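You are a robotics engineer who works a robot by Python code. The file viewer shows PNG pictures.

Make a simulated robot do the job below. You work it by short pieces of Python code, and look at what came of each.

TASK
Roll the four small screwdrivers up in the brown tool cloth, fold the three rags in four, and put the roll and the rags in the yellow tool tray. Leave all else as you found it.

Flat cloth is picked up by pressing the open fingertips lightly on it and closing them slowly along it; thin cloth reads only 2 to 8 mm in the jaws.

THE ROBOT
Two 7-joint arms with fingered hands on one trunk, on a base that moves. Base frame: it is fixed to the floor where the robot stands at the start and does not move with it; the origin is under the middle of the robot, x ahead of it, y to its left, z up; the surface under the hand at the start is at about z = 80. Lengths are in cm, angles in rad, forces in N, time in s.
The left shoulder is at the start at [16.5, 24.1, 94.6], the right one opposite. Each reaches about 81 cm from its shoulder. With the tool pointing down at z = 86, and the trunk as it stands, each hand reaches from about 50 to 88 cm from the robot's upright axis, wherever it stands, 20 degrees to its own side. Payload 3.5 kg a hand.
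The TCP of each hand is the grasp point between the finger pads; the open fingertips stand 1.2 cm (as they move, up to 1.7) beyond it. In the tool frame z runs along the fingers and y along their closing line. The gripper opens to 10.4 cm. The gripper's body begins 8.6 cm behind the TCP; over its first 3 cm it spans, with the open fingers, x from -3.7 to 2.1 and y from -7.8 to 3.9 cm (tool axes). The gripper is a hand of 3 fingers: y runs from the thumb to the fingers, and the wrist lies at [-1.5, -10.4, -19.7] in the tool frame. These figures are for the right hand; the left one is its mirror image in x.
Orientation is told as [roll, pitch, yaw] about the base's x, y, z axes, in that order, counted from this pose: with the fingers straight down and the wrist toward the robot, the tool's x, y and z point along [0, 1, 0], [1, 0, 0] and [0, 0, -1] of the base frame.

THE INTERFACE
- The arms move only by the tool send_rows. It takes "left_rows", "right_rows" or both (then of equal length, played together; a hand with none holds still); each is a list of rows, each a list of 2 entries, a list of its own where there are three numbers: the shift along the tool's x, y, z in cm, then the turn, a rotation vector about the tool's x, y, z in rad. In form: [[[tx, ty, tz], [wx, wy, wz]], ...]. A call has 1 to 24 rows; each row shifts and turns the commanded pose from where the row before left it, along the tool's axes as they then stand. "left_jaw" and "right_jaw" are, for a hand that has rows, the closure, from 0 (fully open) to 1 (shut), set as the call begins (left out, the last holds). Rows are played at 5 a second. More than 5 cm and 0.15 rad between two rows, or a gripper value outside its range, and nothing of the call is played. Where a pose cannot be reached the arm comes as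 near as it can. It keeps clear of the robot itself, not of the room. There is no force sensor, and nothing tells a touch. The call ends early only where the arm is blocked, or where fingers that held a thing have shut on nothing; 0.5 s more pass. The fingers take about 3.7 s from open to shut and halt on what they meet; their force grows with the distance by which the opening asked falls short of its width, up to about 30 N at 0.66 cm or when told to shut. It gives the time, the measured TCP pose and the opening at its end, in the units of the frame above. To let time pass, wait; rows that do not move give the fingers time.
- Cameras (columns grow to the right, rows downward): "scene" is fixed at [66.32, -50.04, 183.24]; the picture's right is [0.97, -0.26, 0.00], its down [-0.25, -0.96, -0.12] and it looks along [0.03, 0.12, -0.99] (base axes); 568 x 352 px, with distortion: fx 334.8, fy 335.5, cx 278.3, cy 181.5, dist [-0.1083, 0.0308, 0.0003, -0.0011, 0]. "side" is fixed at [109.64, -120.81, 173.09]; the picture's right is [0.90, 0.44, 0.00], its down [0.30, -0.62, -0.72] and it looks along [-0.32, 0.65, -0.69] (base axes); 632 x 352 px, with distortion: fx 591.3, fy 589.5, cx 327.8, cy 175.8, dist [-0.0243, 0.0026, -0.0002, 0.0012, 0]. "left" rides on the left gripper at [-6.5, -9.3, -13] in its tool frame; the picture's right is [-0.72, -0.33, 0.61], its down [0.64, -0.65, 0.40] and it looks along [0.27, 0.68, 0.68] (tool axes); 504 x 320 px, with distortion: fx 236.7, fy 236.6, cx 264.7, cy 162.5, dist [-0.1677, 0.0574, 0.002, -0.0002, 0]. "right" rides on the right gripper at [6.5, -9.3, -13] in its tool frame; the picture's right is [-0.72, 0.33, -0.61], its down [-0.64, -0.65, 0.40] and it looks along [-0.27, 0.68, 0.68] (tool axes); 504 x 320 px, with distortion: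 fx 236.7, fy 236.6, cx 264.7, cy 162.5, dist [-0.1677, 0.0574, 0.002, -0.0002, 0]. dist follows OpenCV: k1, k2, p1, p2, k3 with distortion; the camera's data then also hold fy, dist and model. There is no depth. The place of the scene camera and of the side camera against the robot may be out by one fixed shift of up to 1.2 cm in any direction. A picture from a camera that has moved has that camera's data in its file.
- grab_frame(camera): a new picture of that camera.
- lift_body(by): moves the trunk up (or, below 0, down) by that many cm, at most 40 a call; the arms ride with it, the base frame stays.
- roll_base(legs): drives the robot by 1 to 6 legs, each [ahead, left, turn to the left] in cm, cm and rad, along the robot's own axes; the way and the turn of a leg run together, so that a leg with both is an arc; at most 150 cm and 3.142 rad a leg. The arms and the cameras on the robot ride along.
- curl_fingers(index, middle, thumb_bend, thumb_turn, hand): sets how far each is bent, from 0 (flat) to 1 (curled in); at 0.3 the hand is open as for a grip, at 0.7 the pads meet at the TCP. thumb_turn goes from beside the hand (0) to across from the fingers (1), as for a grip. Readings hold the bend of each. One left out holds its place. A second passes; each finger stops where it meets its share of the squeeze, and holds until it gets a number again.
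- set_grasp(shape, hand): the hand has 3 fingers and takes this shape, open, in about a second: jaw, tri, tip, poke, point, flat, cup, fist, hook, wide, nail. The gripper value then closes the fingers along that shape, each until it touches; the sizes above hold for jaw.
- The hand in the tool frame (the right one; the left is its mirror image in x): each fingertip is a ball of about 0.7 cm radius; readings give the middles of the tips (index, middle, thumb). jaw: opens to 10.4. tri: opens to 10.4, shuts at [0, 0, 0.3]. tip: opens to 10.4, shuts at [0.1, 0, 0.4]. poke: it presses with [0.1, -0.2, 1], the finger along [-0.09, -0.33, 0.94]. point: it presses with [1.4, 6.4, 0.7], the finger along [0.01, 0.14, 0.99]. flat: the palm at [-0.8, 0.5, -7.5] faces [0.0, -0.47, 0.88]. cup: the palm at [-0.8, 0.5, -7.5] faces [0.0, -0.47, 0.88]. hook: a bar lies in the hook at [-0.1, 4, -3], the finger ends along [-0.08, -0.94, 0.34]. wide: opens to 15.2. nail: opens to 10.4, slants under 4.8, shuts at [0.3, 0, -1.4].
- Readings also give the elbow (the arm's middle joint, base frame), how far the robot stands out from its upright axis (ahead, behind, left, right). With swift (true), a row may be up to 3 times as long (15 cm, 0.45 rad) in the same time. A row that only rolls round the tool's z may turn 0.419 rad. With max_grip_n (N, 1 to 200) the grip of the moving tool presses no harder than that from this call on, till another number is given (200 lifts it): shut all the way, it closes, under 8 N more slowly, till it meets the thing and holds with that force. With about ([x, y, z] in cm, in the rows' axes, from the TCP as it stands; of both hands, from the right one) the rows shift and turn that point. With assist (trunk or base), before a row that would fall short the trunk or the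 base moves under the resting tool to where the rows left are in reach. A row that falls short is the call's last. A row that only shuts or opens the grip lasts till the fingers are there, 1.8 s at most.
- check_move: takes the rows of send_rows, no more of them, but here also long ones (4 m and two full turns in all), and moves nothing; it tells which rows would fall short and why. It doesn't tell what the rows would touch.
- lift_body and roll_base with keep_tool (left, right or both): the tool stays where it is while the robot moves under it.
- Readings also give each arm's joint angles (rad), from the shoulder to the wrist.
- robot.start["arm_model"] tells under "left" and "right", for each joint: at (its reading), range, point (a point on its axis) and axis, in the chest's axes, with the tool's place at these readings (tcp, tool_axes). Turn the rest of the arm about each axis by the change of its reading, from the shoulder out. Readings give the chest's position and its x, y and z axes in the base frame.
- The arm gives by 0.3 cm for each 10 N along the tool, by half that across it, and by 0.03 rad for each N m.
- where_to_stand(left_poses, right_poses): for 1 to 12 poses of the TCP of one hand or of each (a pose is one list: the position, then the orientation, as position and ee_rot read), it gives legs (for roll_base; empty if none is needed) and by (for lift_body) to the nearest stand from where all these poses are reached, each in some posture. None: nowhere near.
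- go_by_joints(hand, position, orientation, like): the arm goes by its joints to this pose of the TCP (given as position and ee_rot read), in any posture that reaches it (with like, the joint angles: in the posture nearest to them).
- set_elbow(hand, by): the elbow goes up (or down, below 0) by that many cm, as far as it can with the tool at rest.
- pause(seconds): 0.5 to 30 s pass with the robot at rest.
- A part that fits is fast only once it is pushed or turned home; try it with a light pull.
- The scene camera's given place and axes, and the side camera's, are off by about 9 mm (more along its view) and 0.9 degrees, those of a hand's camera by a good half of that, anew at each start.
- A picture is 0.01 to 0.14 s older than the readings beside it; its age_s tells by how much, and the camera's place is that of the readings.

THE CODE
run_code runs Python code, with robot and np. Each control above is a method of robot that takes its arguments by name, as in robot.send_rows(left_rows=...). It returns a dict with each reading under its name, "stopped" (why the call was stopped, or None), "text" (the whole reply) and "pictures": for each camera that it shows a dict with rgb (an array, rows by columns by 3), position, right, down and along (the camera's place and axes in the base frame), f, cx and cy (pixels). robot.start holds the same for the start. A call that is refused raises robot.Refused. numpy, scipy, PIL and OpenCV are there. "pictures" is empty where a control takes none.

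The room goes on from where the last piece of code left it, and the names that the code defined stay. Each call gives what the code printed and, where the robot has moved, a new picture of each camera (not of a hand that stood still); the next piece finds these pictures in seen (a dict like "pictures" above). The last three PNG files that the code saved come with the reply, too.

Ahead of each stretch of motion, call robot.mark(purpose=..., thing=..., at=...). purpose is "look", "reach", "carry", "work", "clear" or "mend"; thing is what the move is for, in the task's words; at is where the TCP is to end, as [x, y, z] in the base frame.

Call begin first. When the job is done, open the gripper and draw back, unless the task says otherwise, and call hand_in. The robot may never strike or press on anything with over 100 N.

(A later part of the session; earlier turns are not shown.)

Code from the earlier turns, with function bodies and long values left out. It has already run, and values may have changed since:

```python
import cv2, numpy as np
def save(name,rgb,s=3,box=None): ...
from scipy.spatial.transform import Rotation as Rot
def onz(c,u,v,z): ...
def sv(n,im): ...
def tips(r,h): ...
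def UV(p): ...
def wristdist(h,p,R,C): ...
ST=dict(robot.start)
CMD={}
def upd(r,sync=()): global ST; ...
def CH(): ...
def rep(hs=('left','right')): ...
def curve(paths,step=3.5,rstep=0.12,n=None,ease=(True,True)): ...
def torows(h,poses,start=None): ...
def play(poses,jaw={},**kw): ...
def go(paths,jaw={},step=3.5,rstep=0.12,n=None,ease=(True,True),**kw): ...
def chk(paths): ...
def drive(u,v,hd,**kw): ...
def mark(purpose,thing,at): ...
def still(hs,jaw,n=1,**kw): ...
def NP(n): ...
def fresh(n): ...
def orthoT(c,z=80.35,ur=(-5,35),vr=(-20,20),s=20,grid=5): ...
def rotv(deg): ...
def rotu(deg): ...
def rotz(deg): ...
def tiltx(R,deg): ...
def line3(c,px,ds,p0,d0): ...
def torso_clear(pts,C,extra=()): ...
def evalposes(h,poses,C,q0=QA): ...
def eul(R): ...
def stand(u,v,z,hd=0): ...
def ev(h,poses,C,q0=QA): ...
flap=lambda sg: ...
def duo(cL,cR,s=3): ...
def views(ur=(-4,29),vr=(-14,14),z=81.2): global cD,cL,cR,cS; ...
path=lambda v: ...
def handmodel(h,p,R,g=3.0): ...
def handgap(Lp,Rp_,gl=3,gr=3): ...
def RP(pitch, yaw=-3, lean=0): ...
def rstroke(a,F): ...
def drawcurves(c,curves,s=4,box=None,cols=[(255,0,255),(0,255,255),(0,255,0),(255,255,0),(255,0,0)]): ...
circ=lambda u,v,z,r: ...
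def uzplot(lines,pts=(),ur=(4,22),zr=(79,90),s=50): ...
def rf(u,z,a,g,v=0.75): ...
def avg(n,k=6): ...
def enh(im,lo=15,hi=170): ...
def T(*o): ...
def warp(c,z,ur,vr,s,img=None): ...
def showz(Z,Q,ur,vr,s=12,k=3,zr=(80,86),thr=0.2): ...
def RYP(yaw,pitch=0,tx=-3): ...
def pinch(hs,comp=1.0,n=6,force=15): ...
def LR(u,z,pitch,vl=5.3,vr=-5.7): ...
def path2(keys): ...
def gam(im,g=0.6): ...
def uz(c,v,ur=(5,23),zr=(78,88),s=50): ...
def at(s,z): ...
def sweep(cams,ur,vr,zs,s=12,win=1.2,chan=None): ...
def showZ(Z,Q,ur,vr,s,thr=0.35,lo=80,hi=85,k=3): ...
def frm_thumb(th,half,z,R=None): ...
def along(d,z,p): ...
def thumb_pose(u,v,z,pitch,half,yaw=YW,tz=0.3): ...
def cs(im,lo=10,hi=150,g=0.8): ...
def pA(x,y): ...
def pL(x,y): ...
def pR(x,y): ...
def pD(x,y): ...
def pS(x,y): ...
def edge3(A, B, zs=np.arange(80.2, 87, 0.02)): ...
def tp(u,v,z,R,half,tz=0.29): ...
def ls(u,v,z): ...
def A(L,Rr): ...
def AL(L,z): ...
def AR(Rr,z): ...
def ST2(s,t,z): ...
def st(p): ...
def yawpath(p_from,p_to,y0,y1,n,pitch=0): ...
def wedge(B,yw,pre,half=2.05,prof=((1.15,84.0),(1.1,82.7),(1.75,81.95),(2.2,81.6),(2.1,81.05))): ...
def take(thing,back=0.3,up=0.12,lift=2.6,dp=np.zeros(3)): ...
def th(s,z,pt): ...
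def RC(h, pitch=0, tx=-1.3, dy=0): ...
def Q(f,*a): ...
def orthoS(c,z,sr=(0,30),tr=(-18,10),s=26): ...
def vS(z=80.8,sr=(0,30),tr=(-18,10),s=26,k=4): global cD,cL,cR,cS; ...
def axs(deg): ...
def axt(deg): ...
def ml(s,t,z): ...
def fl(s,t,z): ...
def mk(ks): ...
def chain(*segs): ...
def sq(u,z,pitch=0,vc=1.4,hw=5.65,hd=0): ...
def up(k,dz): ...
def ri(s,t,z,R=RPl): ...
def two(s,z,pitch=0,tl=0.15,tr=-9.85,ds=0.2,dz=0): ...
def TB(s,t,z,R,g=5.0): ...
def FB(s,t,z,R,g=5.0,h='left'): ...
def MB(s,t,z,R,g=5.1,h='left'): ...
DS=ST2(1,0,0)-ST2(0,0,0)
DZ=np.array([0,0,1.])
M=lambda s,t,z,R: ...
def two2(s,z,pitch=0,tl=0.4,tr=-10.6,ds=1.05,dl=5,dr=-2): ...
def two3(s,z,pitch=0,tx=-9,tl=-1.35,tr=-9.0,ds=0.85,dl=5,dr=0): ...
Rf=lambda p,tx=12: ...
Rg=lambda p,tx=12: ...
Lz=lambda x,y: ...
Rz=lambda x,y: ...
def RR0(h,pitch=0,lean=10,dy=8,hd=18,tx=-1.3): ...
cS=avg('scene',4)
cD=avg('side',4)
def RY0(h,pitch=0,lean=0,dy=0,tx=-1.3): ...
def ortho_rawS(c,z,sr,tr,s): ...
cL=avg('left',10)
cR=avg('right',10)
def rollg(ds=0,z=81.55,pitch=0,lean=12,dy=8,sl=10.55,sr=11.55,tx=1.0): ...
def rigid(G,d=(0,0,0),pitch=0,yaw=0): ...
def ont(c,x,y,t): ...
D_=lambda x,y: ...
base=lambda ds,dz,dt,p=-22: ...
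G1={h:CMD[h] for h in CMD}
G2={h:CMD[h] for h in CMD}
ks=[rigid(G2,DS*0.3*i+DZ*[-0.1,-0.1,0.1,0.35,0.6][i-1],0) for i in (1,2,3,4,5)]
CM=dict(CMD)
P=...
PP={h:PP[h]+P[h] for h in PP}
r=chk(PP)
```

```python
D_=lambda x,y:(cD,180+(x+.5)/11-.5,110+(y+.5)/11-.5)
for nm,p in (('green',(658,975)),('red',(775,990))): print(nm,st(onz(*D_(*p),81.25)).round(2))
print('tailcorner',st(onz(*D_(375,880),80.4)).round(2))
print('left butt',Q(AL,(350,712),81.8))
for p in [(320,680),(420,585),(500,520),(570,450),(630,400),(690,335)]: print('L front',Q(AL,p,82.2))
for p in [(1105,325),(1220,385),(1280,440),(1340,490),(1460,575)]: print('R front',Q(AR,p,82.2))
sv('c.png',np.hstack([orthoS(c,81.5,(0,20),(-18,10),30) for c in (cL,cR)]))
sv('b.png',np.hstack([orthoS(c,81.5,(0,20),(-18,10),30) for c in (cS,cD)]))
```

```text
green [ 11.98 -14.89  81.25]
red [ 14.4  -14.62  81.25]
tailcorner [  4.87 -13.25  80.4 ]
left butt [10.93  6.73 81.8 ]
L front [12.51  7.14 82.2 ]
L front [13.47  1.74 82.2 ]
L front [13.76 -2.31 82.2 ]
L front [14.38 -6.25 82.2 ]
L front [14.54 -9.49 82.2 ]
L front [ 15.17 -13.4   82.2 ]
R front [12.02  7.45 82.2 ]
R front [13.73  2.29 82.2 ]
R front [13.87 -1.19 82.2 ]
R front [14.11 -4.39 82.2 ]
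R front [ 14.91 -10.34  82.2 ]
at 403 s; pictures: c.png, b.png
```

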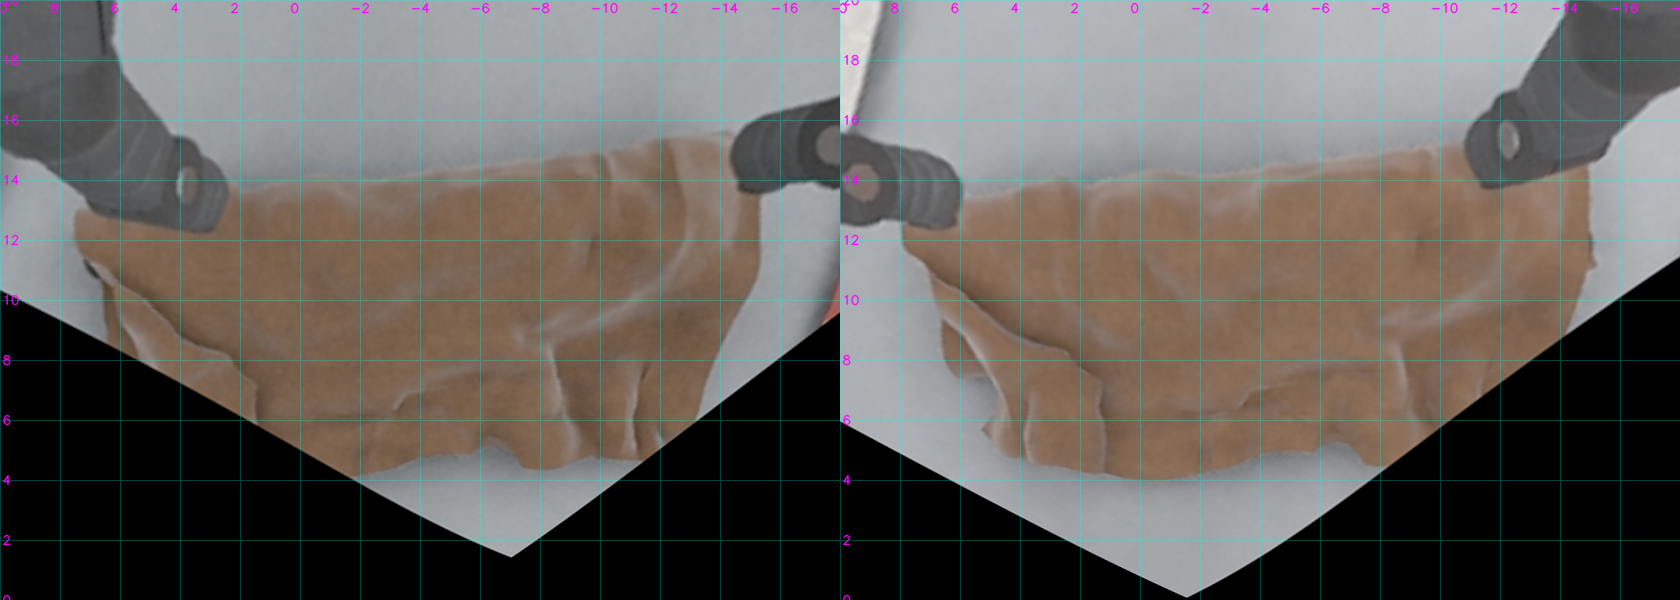

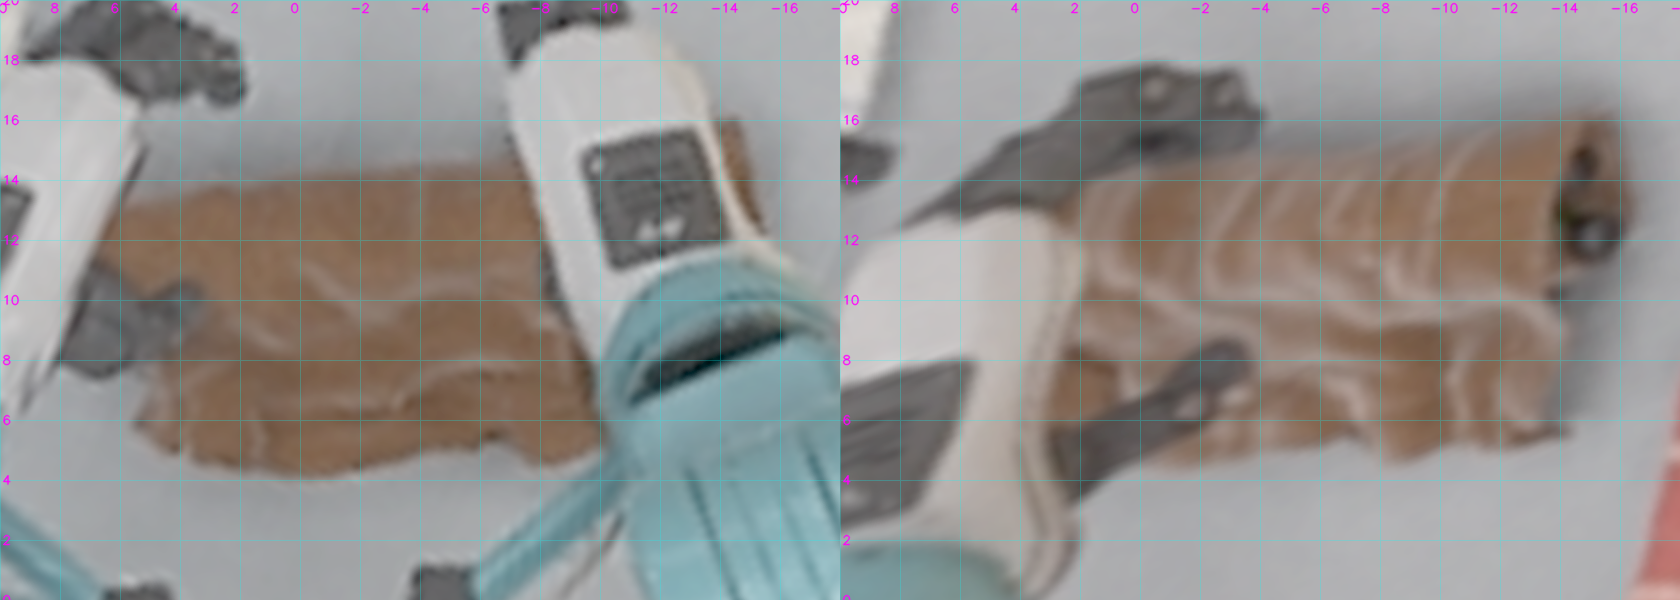

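```python
def rg2(pitch=-10,half=3.9,dz=0,ds=0,lean=12,dy=8,hd=22.5):
    out={}
    for h,(s,t) in (('left',(7.3,2.2)),('right',(9.15,-10.4))):
        R=RR0(h,pitch,lean,dy,hd,-0.7);out[h]=(ST2(s+ds,t,81.1+dz)-R@np.array([0,-half,0.3]),R)
    return out
k=rg2()
print(handgap(k['left'],k['right'],4,4))
P=curve(mk([rg2(-6,dz=4.2,ds=0.1),rg2(dz=1.3,ds=-0.1),k]),step=1.5)
r=chk(P)
if 'every row' in r['text']:
    mark('reach','the roll',k['right'][0])
    play(P,{'left':0.385,'right':0.385})
    for h in k: print([st(t).round(2) for t in tips(ST,h)],ST[h+'_fingertips'])
    play(mk([rg2(half=x) for x in (3.75,3.5,3.25,3.1,3.1)]),{'left':1,'right':1},max_grip_n=8)
    for h in k: print(ST[h+'_grip_width'],[st(t).round(2) for t in tips(ST,h)],ST[h+'_fingertips'])
    vS(82,(-2,24),(-20,10))
    save('c.png',cs(cD['rgb'],20,190,0.8),11,(180,110,310,215))
```

```text
(2.0, 13, 13)
every row is in reach
left fingertips at the last pose, as now bent (base frame): [[50.2, -31.5, 82.6], [50.0, -29.9, 82.3], [43.5, -32.0, 81.2]]
right fingertips at the last pose, as now bent (base frame): [[53.2, -40.6, 82.8], [53.9, -42.1, 82.4], [47.5, -44.0, 81.2]]
[array([14.9 ,  1.49, 82.72]), array([15.04,  3.16, 82.42]), array([ 7.2 ,  2.32, 81.  ])] [[-0.62, 3.88, 0.39], [1.08, 3.94, 0.41], [0.15, -4.02, 0.29]]
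[array([16.21, -7.75, 82.77]), array([16.71, -9.31, 82.38]), array([  8.96, -10.39,  81.09])] [[0.61, 3.8, 0.37], [-1.08, 3.79, 0.46], [-0.02, -4.07, 0.28]]
3.1 [array([12.44,  1.59, 82.39]), array([12.56,  3.22, 81.98]), array([ 7.89,  2.25, 81.27])] [[-0.59, 2.17, 0.37], [1.09, 2.19, 0.5], [0.06, -2.52, 0.37]]
3.13 [array([13.84, -8.35, 82.41]), array([14.52, -9.88, 82.09]), array([  9.42, -10.23,  81.32])] [[0.62, 2.15, 0.39], [-1.07, 2.33, 0.45], [-0.02, -2.73, 0.33]]
at 408 s; pictures: scene, right, left, side, a.png, b.png, c.png
```

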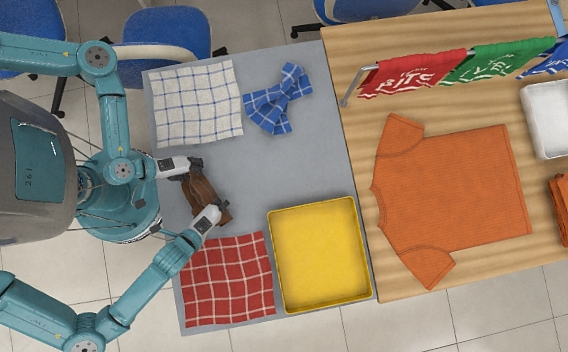

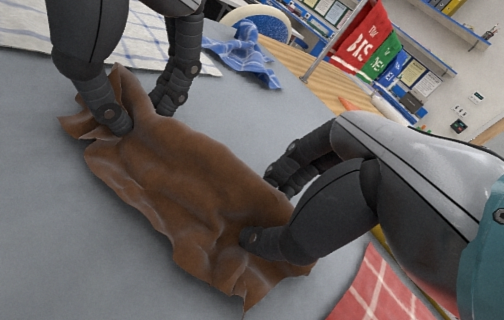

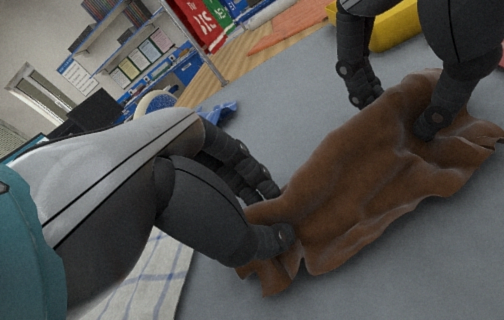

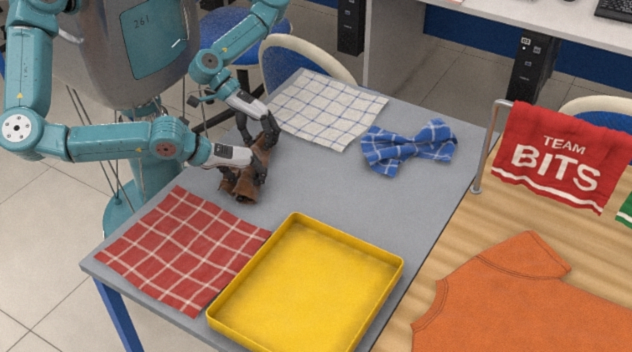

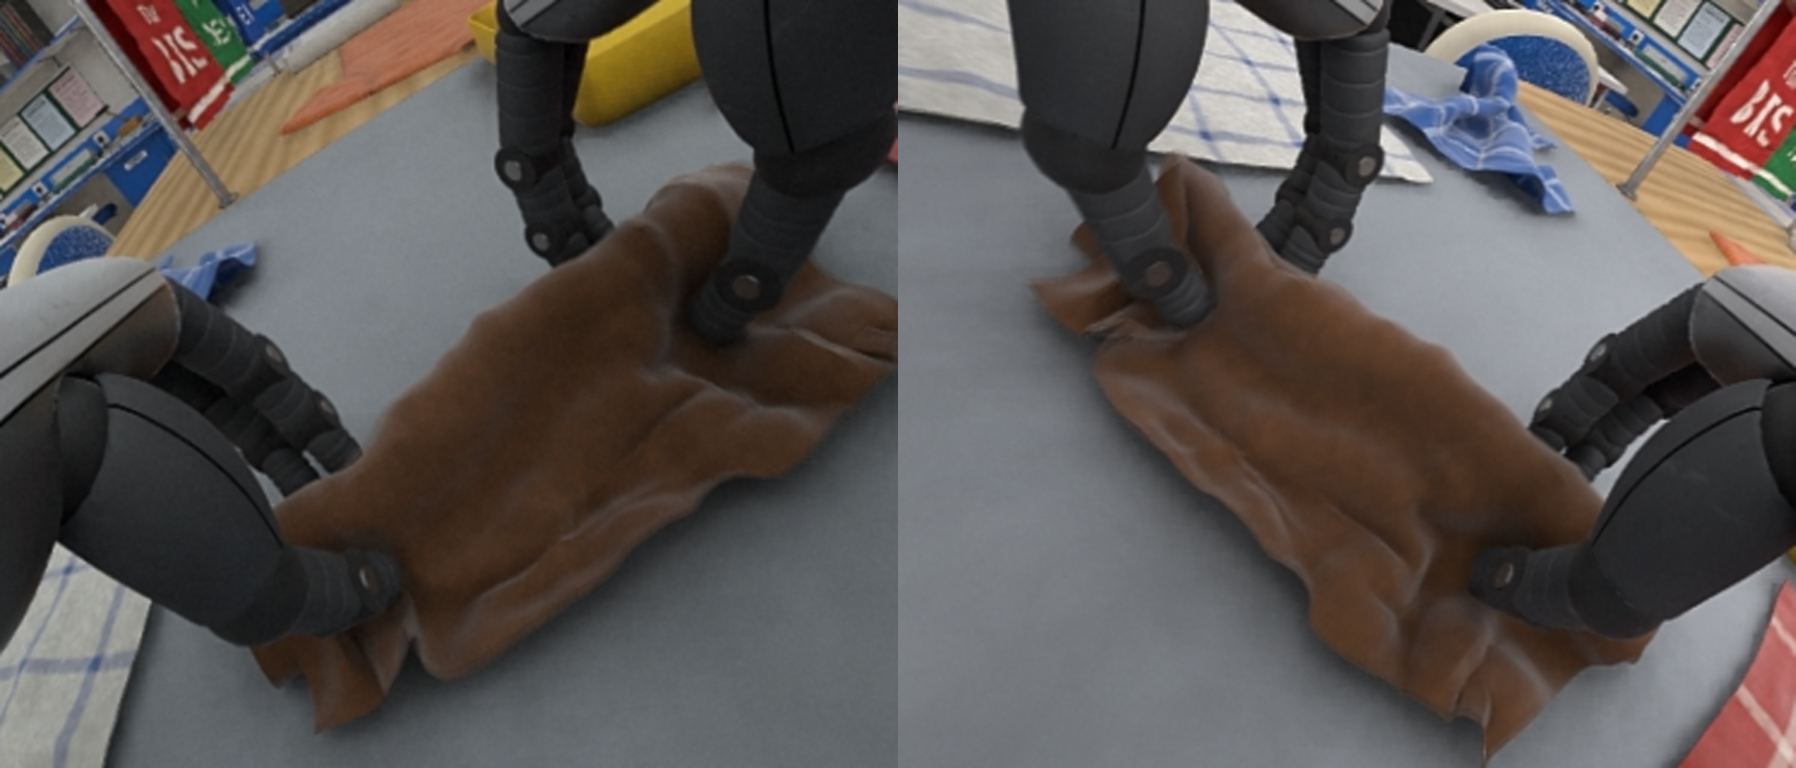

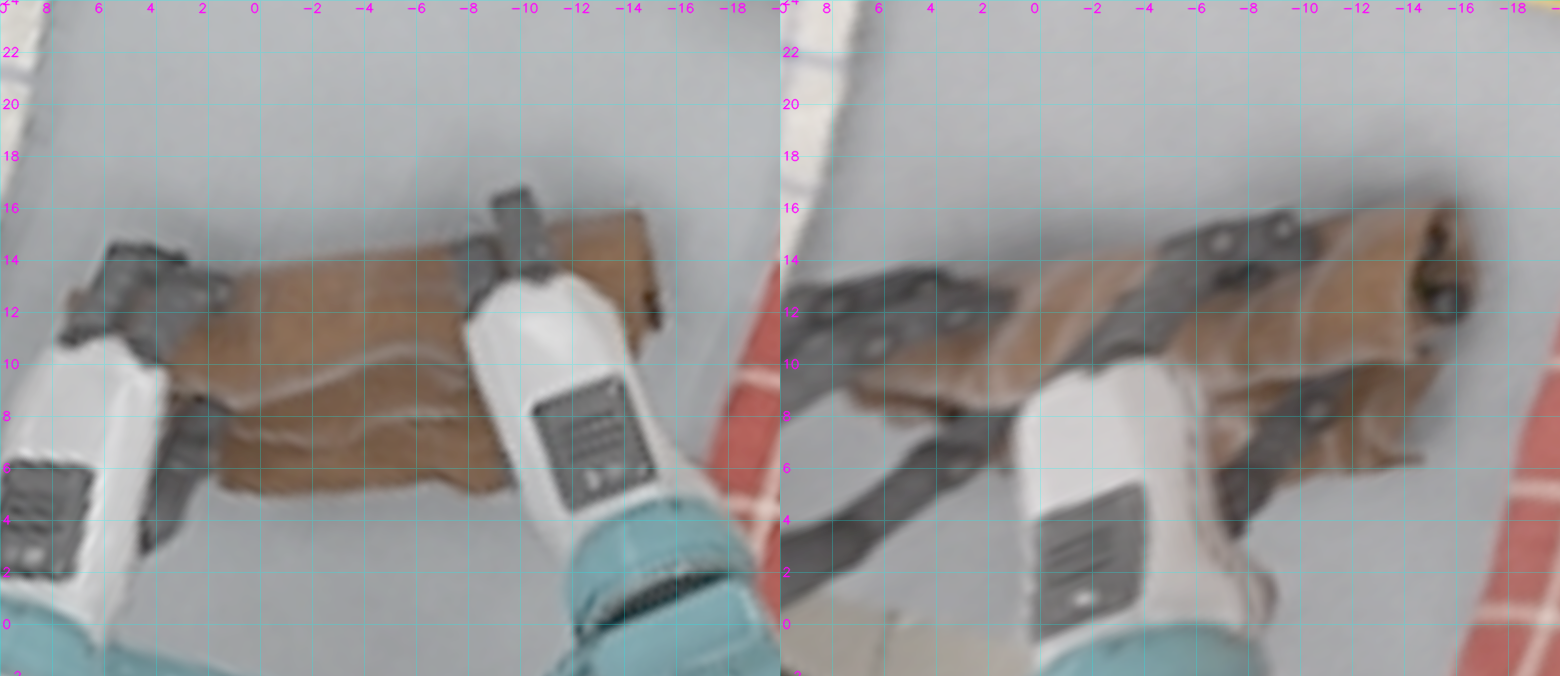

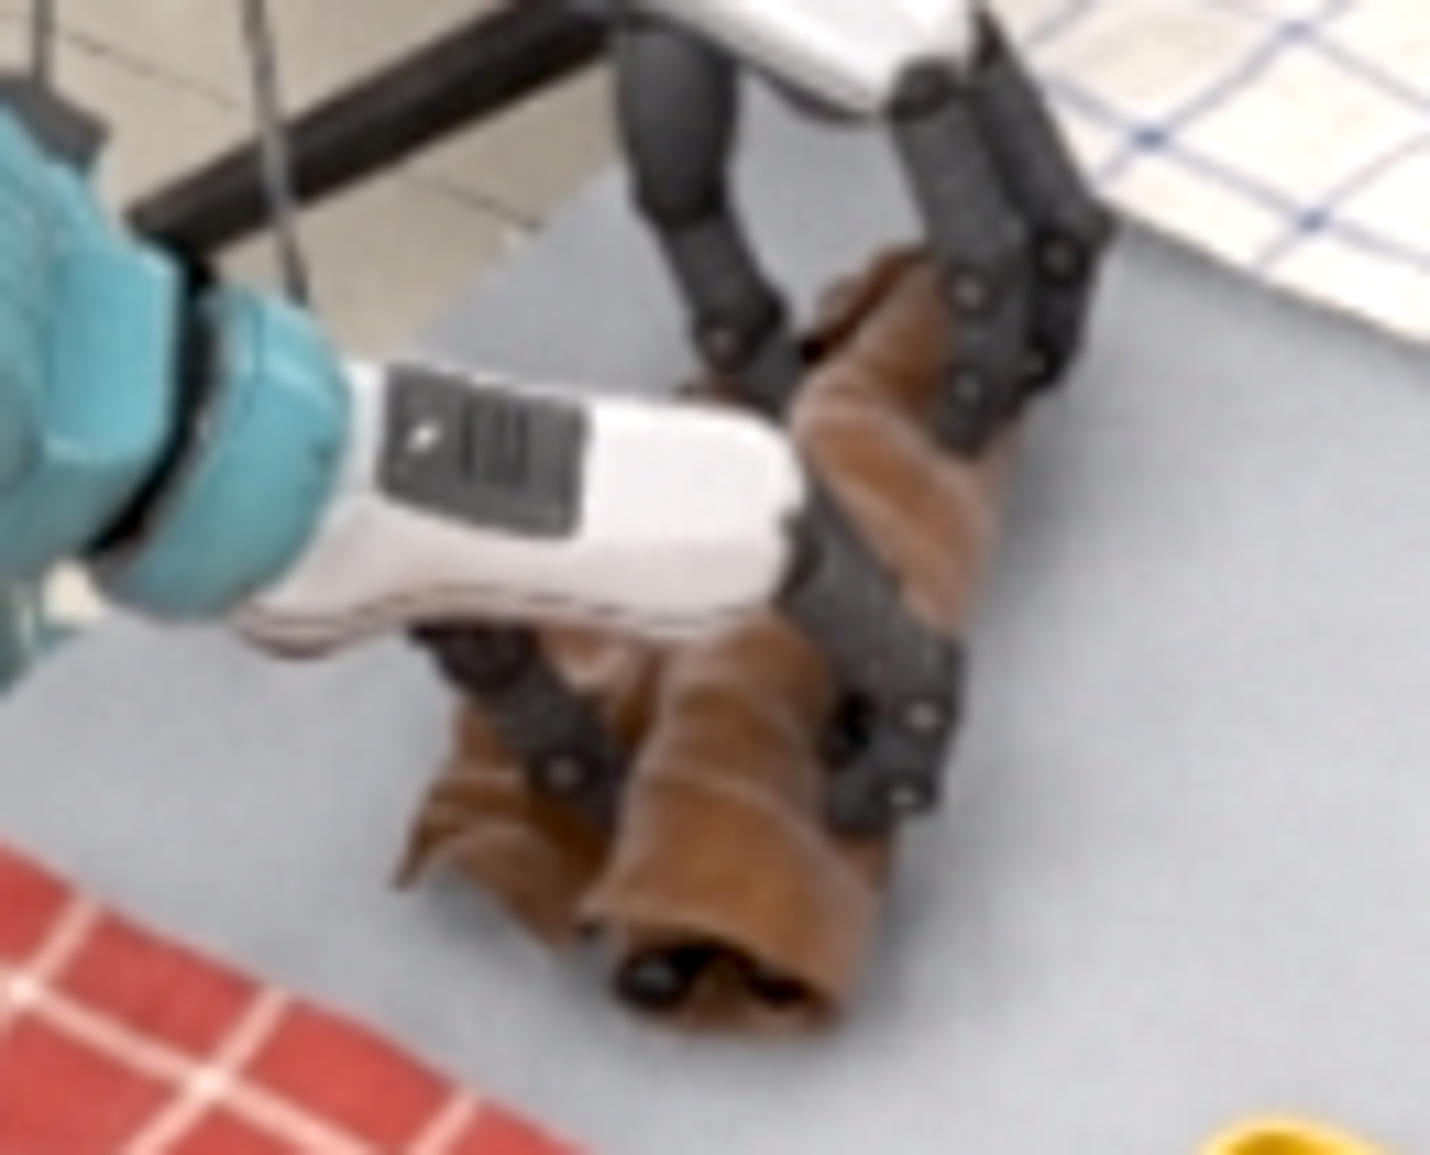

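```python
G3={h:CMD[h] for h in CMD}
def turn(G,pl,pr,deg,d=(0,0,0)):
    a=pl-pr;a=a/np.linalg.norm(a);Rr_=Rot.from_rotvec(a*np.radians(deg)).as_matrix();c=(pl+pr)/2
    return {h:(c+np.array(d)+Rr_@(G[h][0]-c),Rr_@G[h][1]) for h in G}
Bl=ST2(10.9,2.4,81.3);Br=ST2(12.6,-9.4,81.3)
ks=[turn(G3,Bl,Br,a,DS*a/57.3*1.0+DZ*dz) for a,dz in ((15,0.0),(30,0.1),(45,0.5),(58,0.9))]
for kk in ks: print([[st(kk[h][0]+kk[h][1]@np.array(t)).round(1).tolist() for t in ST[h+'_fingertips']] for h in kk])
P=curve(mk(ks),step=0.9,rstep=0.11)
r=chk(P)
if 'every row' in r['text']:
    mark('work','the roll',ks[-1]['right'][0])
    play(P)
    for h in k: print(ST[h+'_grip_width'],[st(t).round(2) for t in tips(ST,h)],ST[h+'_fingertips'])
    vS(82,(-2,24),(-20,10))
    save('c.png',cs(cD['rgb'],20,190,0.8),11,(180,110,310,215))
```

```text
[[[12.9, 1.6, 81.9], [12.9, 3.2, 81.4], [8.2, 2.3, 81.9]], [[14.4, -8.4, 81.8], [15.0, -9.9, 81.4], [9.8, -10.3, 82.0]]]
[[[13.2, 1.6, 81.5], [13.1, 3.2, 81.0], [8.7, 2.3, 82.8]], [[14.7, -8.4, 81.5], [15.2, -10.0, 81.0], [10.4, -10.3, 82.9]]]
[[[13.5, 1.6, 81.5], [13.2, 3.2, 80.9], [9.4, 2.4, 83.8]], [[14.9, -8.4, 81.4], [15.3, -10.0, 80.9], [11.1, -10.2, 83.9]]]
[[[13.6, 1.6, 81.5], [13.2, 3.1, 81.0], [10.2, 2.4, 84.7]], [[15.1, -8.4, 81.5], [15.3, -10.0, 80.9], [11.9, -10.1, 84.8]]]
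every row is in reach
left fingertips at the last pose, as now bent (base frame): [[49.0, -31.7, 82.1], [48.7, -30.1, 81.2], [46.5, -31.4, 84.4]]
right fingertips at the last pose, as now bent (base frame): [[52.2, -41.4, 82.0], [52.8, -42.9, 81.3], [49.9, -43.3, 84.7]]
0.81 [array([12.42,  1.69, 82.71]), array([12.28,  3.27, 82.15]), array([11.32,  2.36, 83.79])] [[-0.61, 0.53, 0.31], [1.06, 0.75, 0.29], [-0.04, -1.04, 0.13]]
0.87 [array([13.55, -8.69, 82.7 ]), array([ 14.01, -10.24,  82.14]), array([12.86, -9.7 , 83.67])] [[0.61, 0.47, 0.4], [-1.06, 0.81, 0.31], [-0.07, -0.9, 0.09]]
at 411 s; pictures: scene, right, left, side, a.png, b.png, c.png
```

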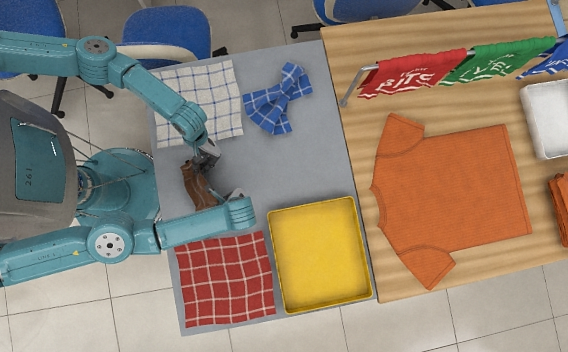

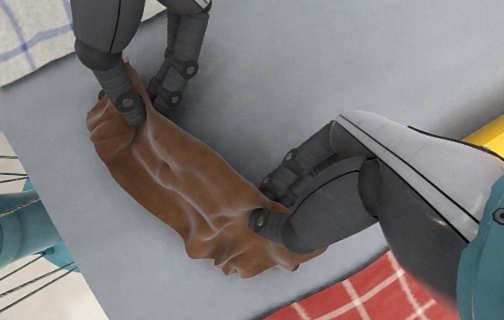

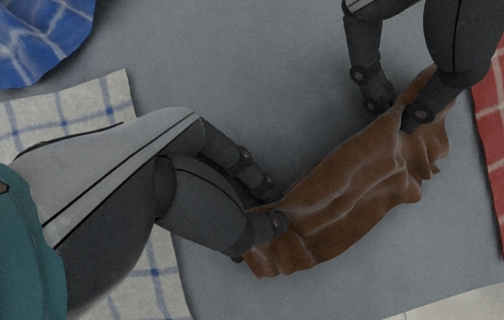

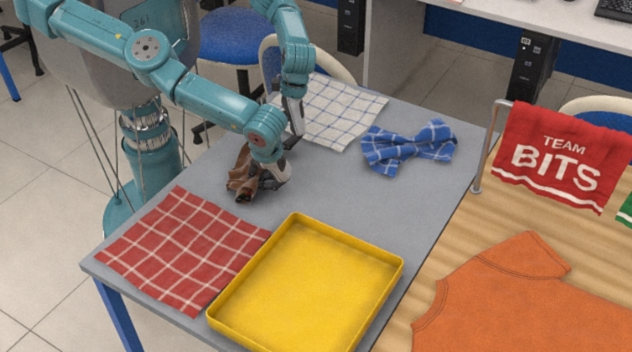

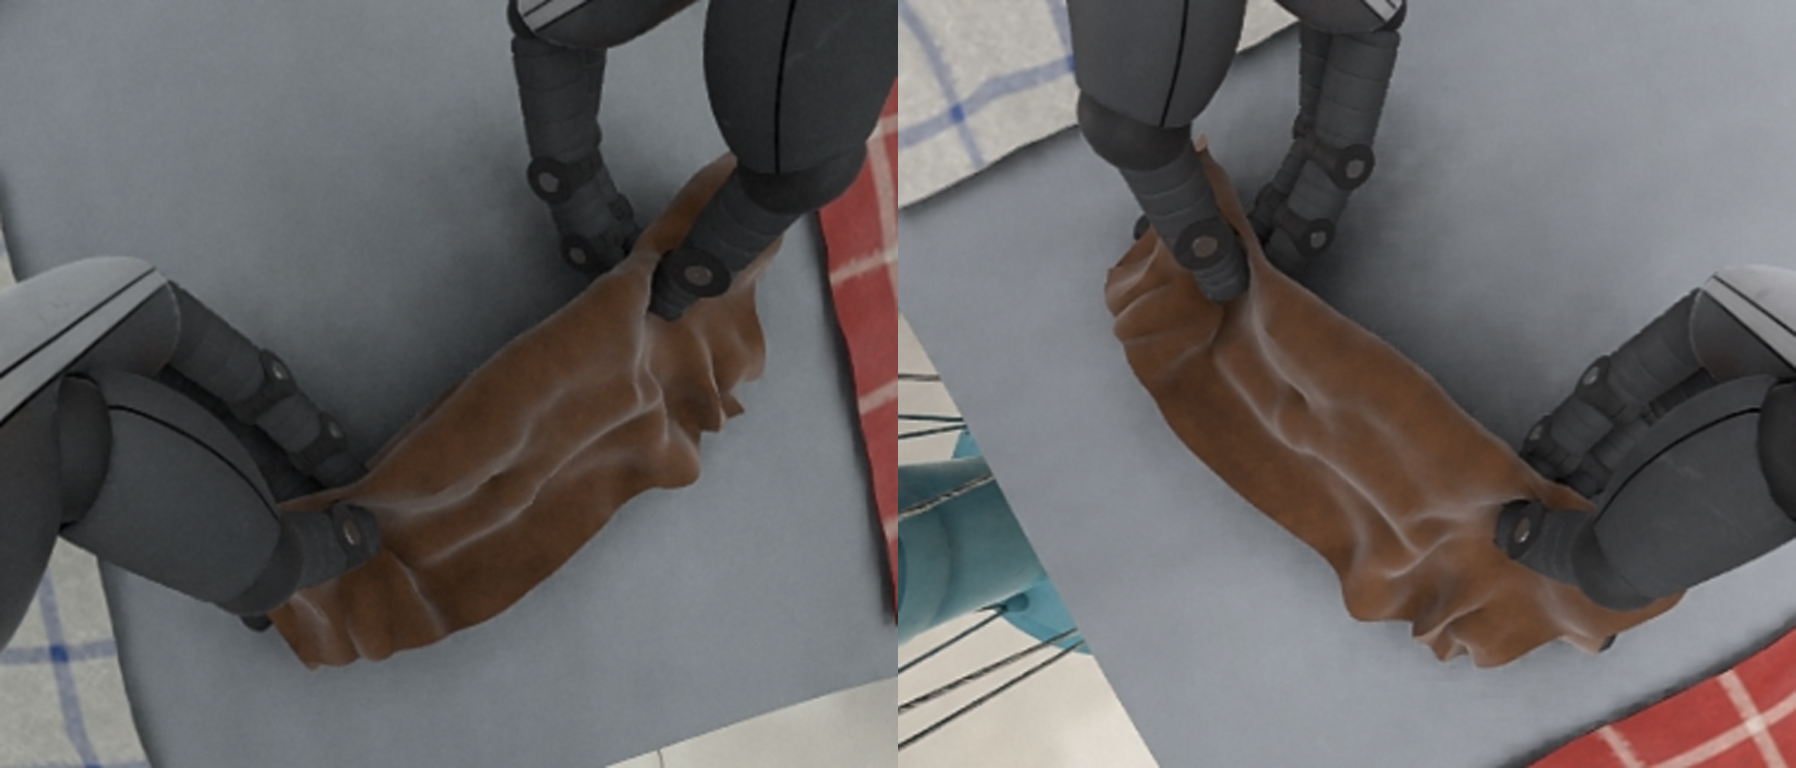

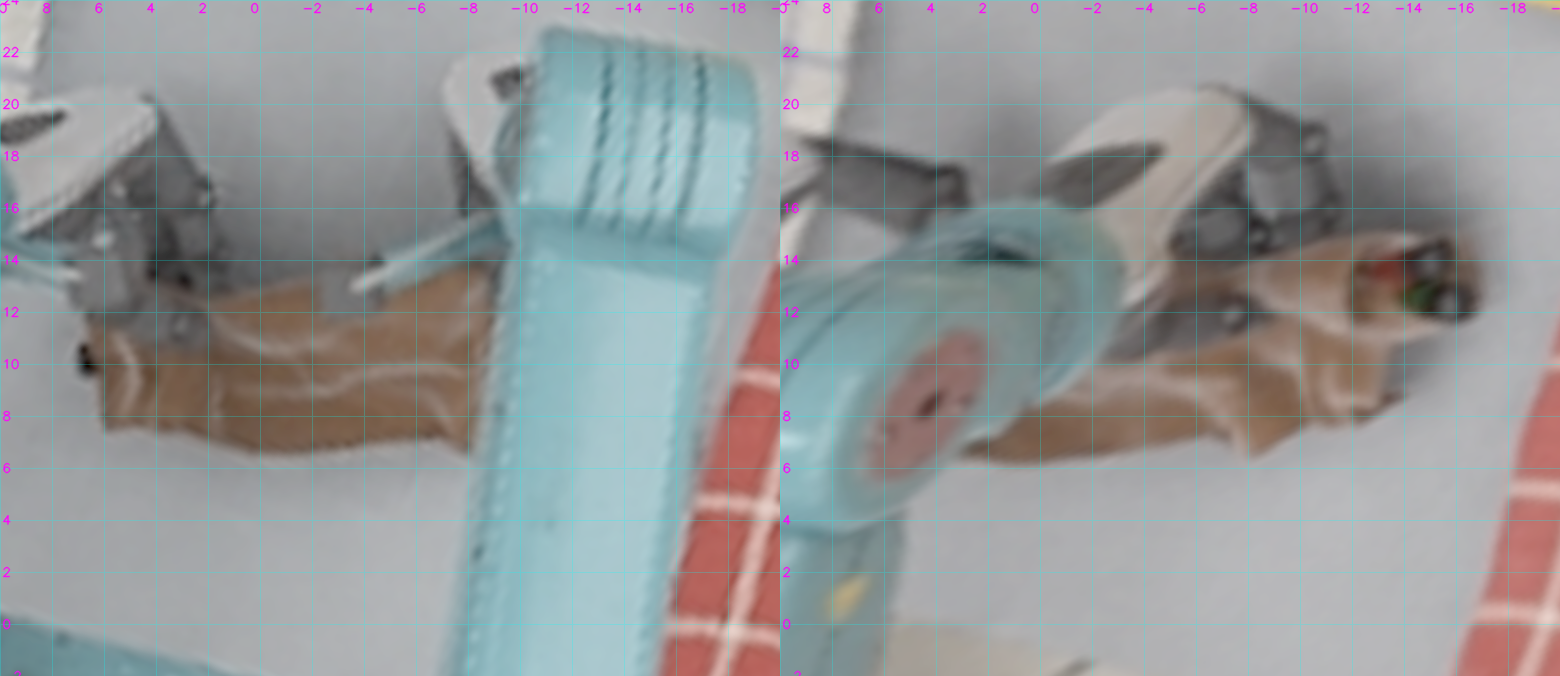

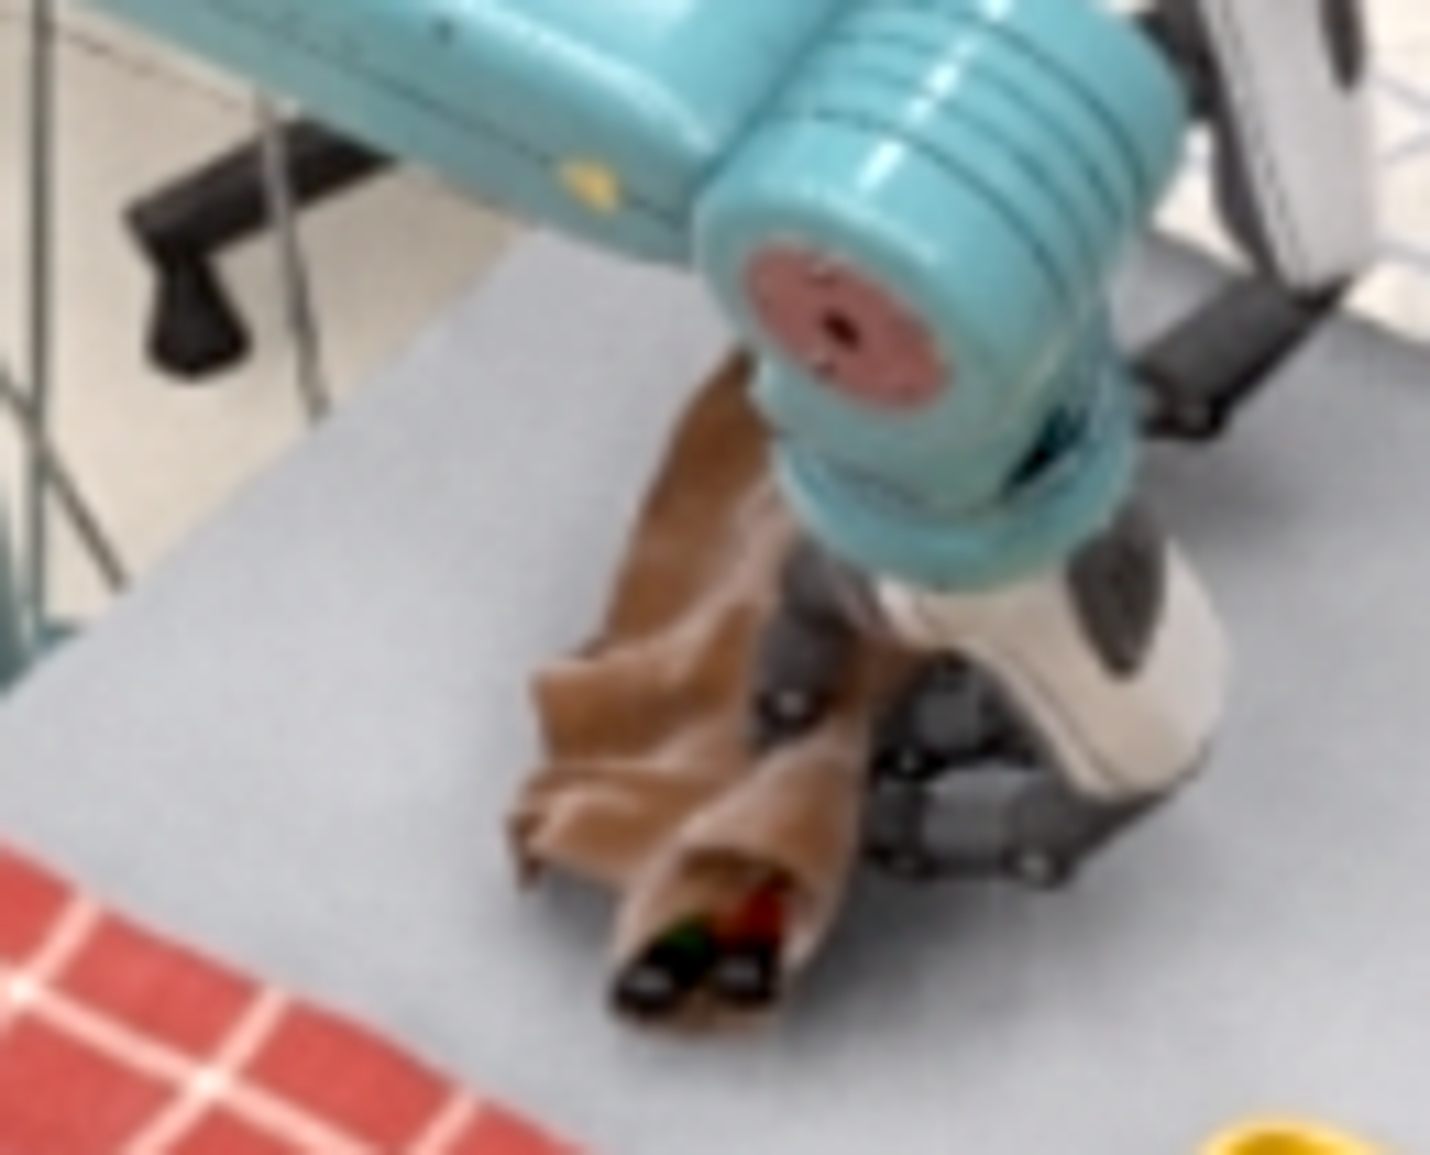

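```python
cD=avg('side',16);cS=avg('scene',12);cL=avg('left',8);cR=avg('right',8)
im=cs(cD['rgb'],0,150,0.65)[165:210,220:265]
im=cv2.resize(im,None,fx=20,fy=20,interpolation=cv2.INTER_LANCZOS4)
sv('a.png',im)
save('b.png',cs(cL['rgb'],3,120,0.6),5,(200,50,470,300))
save('c.png',cs(cR['rgb'],3,130,0.6),5,(70,40,340,290))
```

```text
at 411 s; pictures: a.png, b.png, c.png
```

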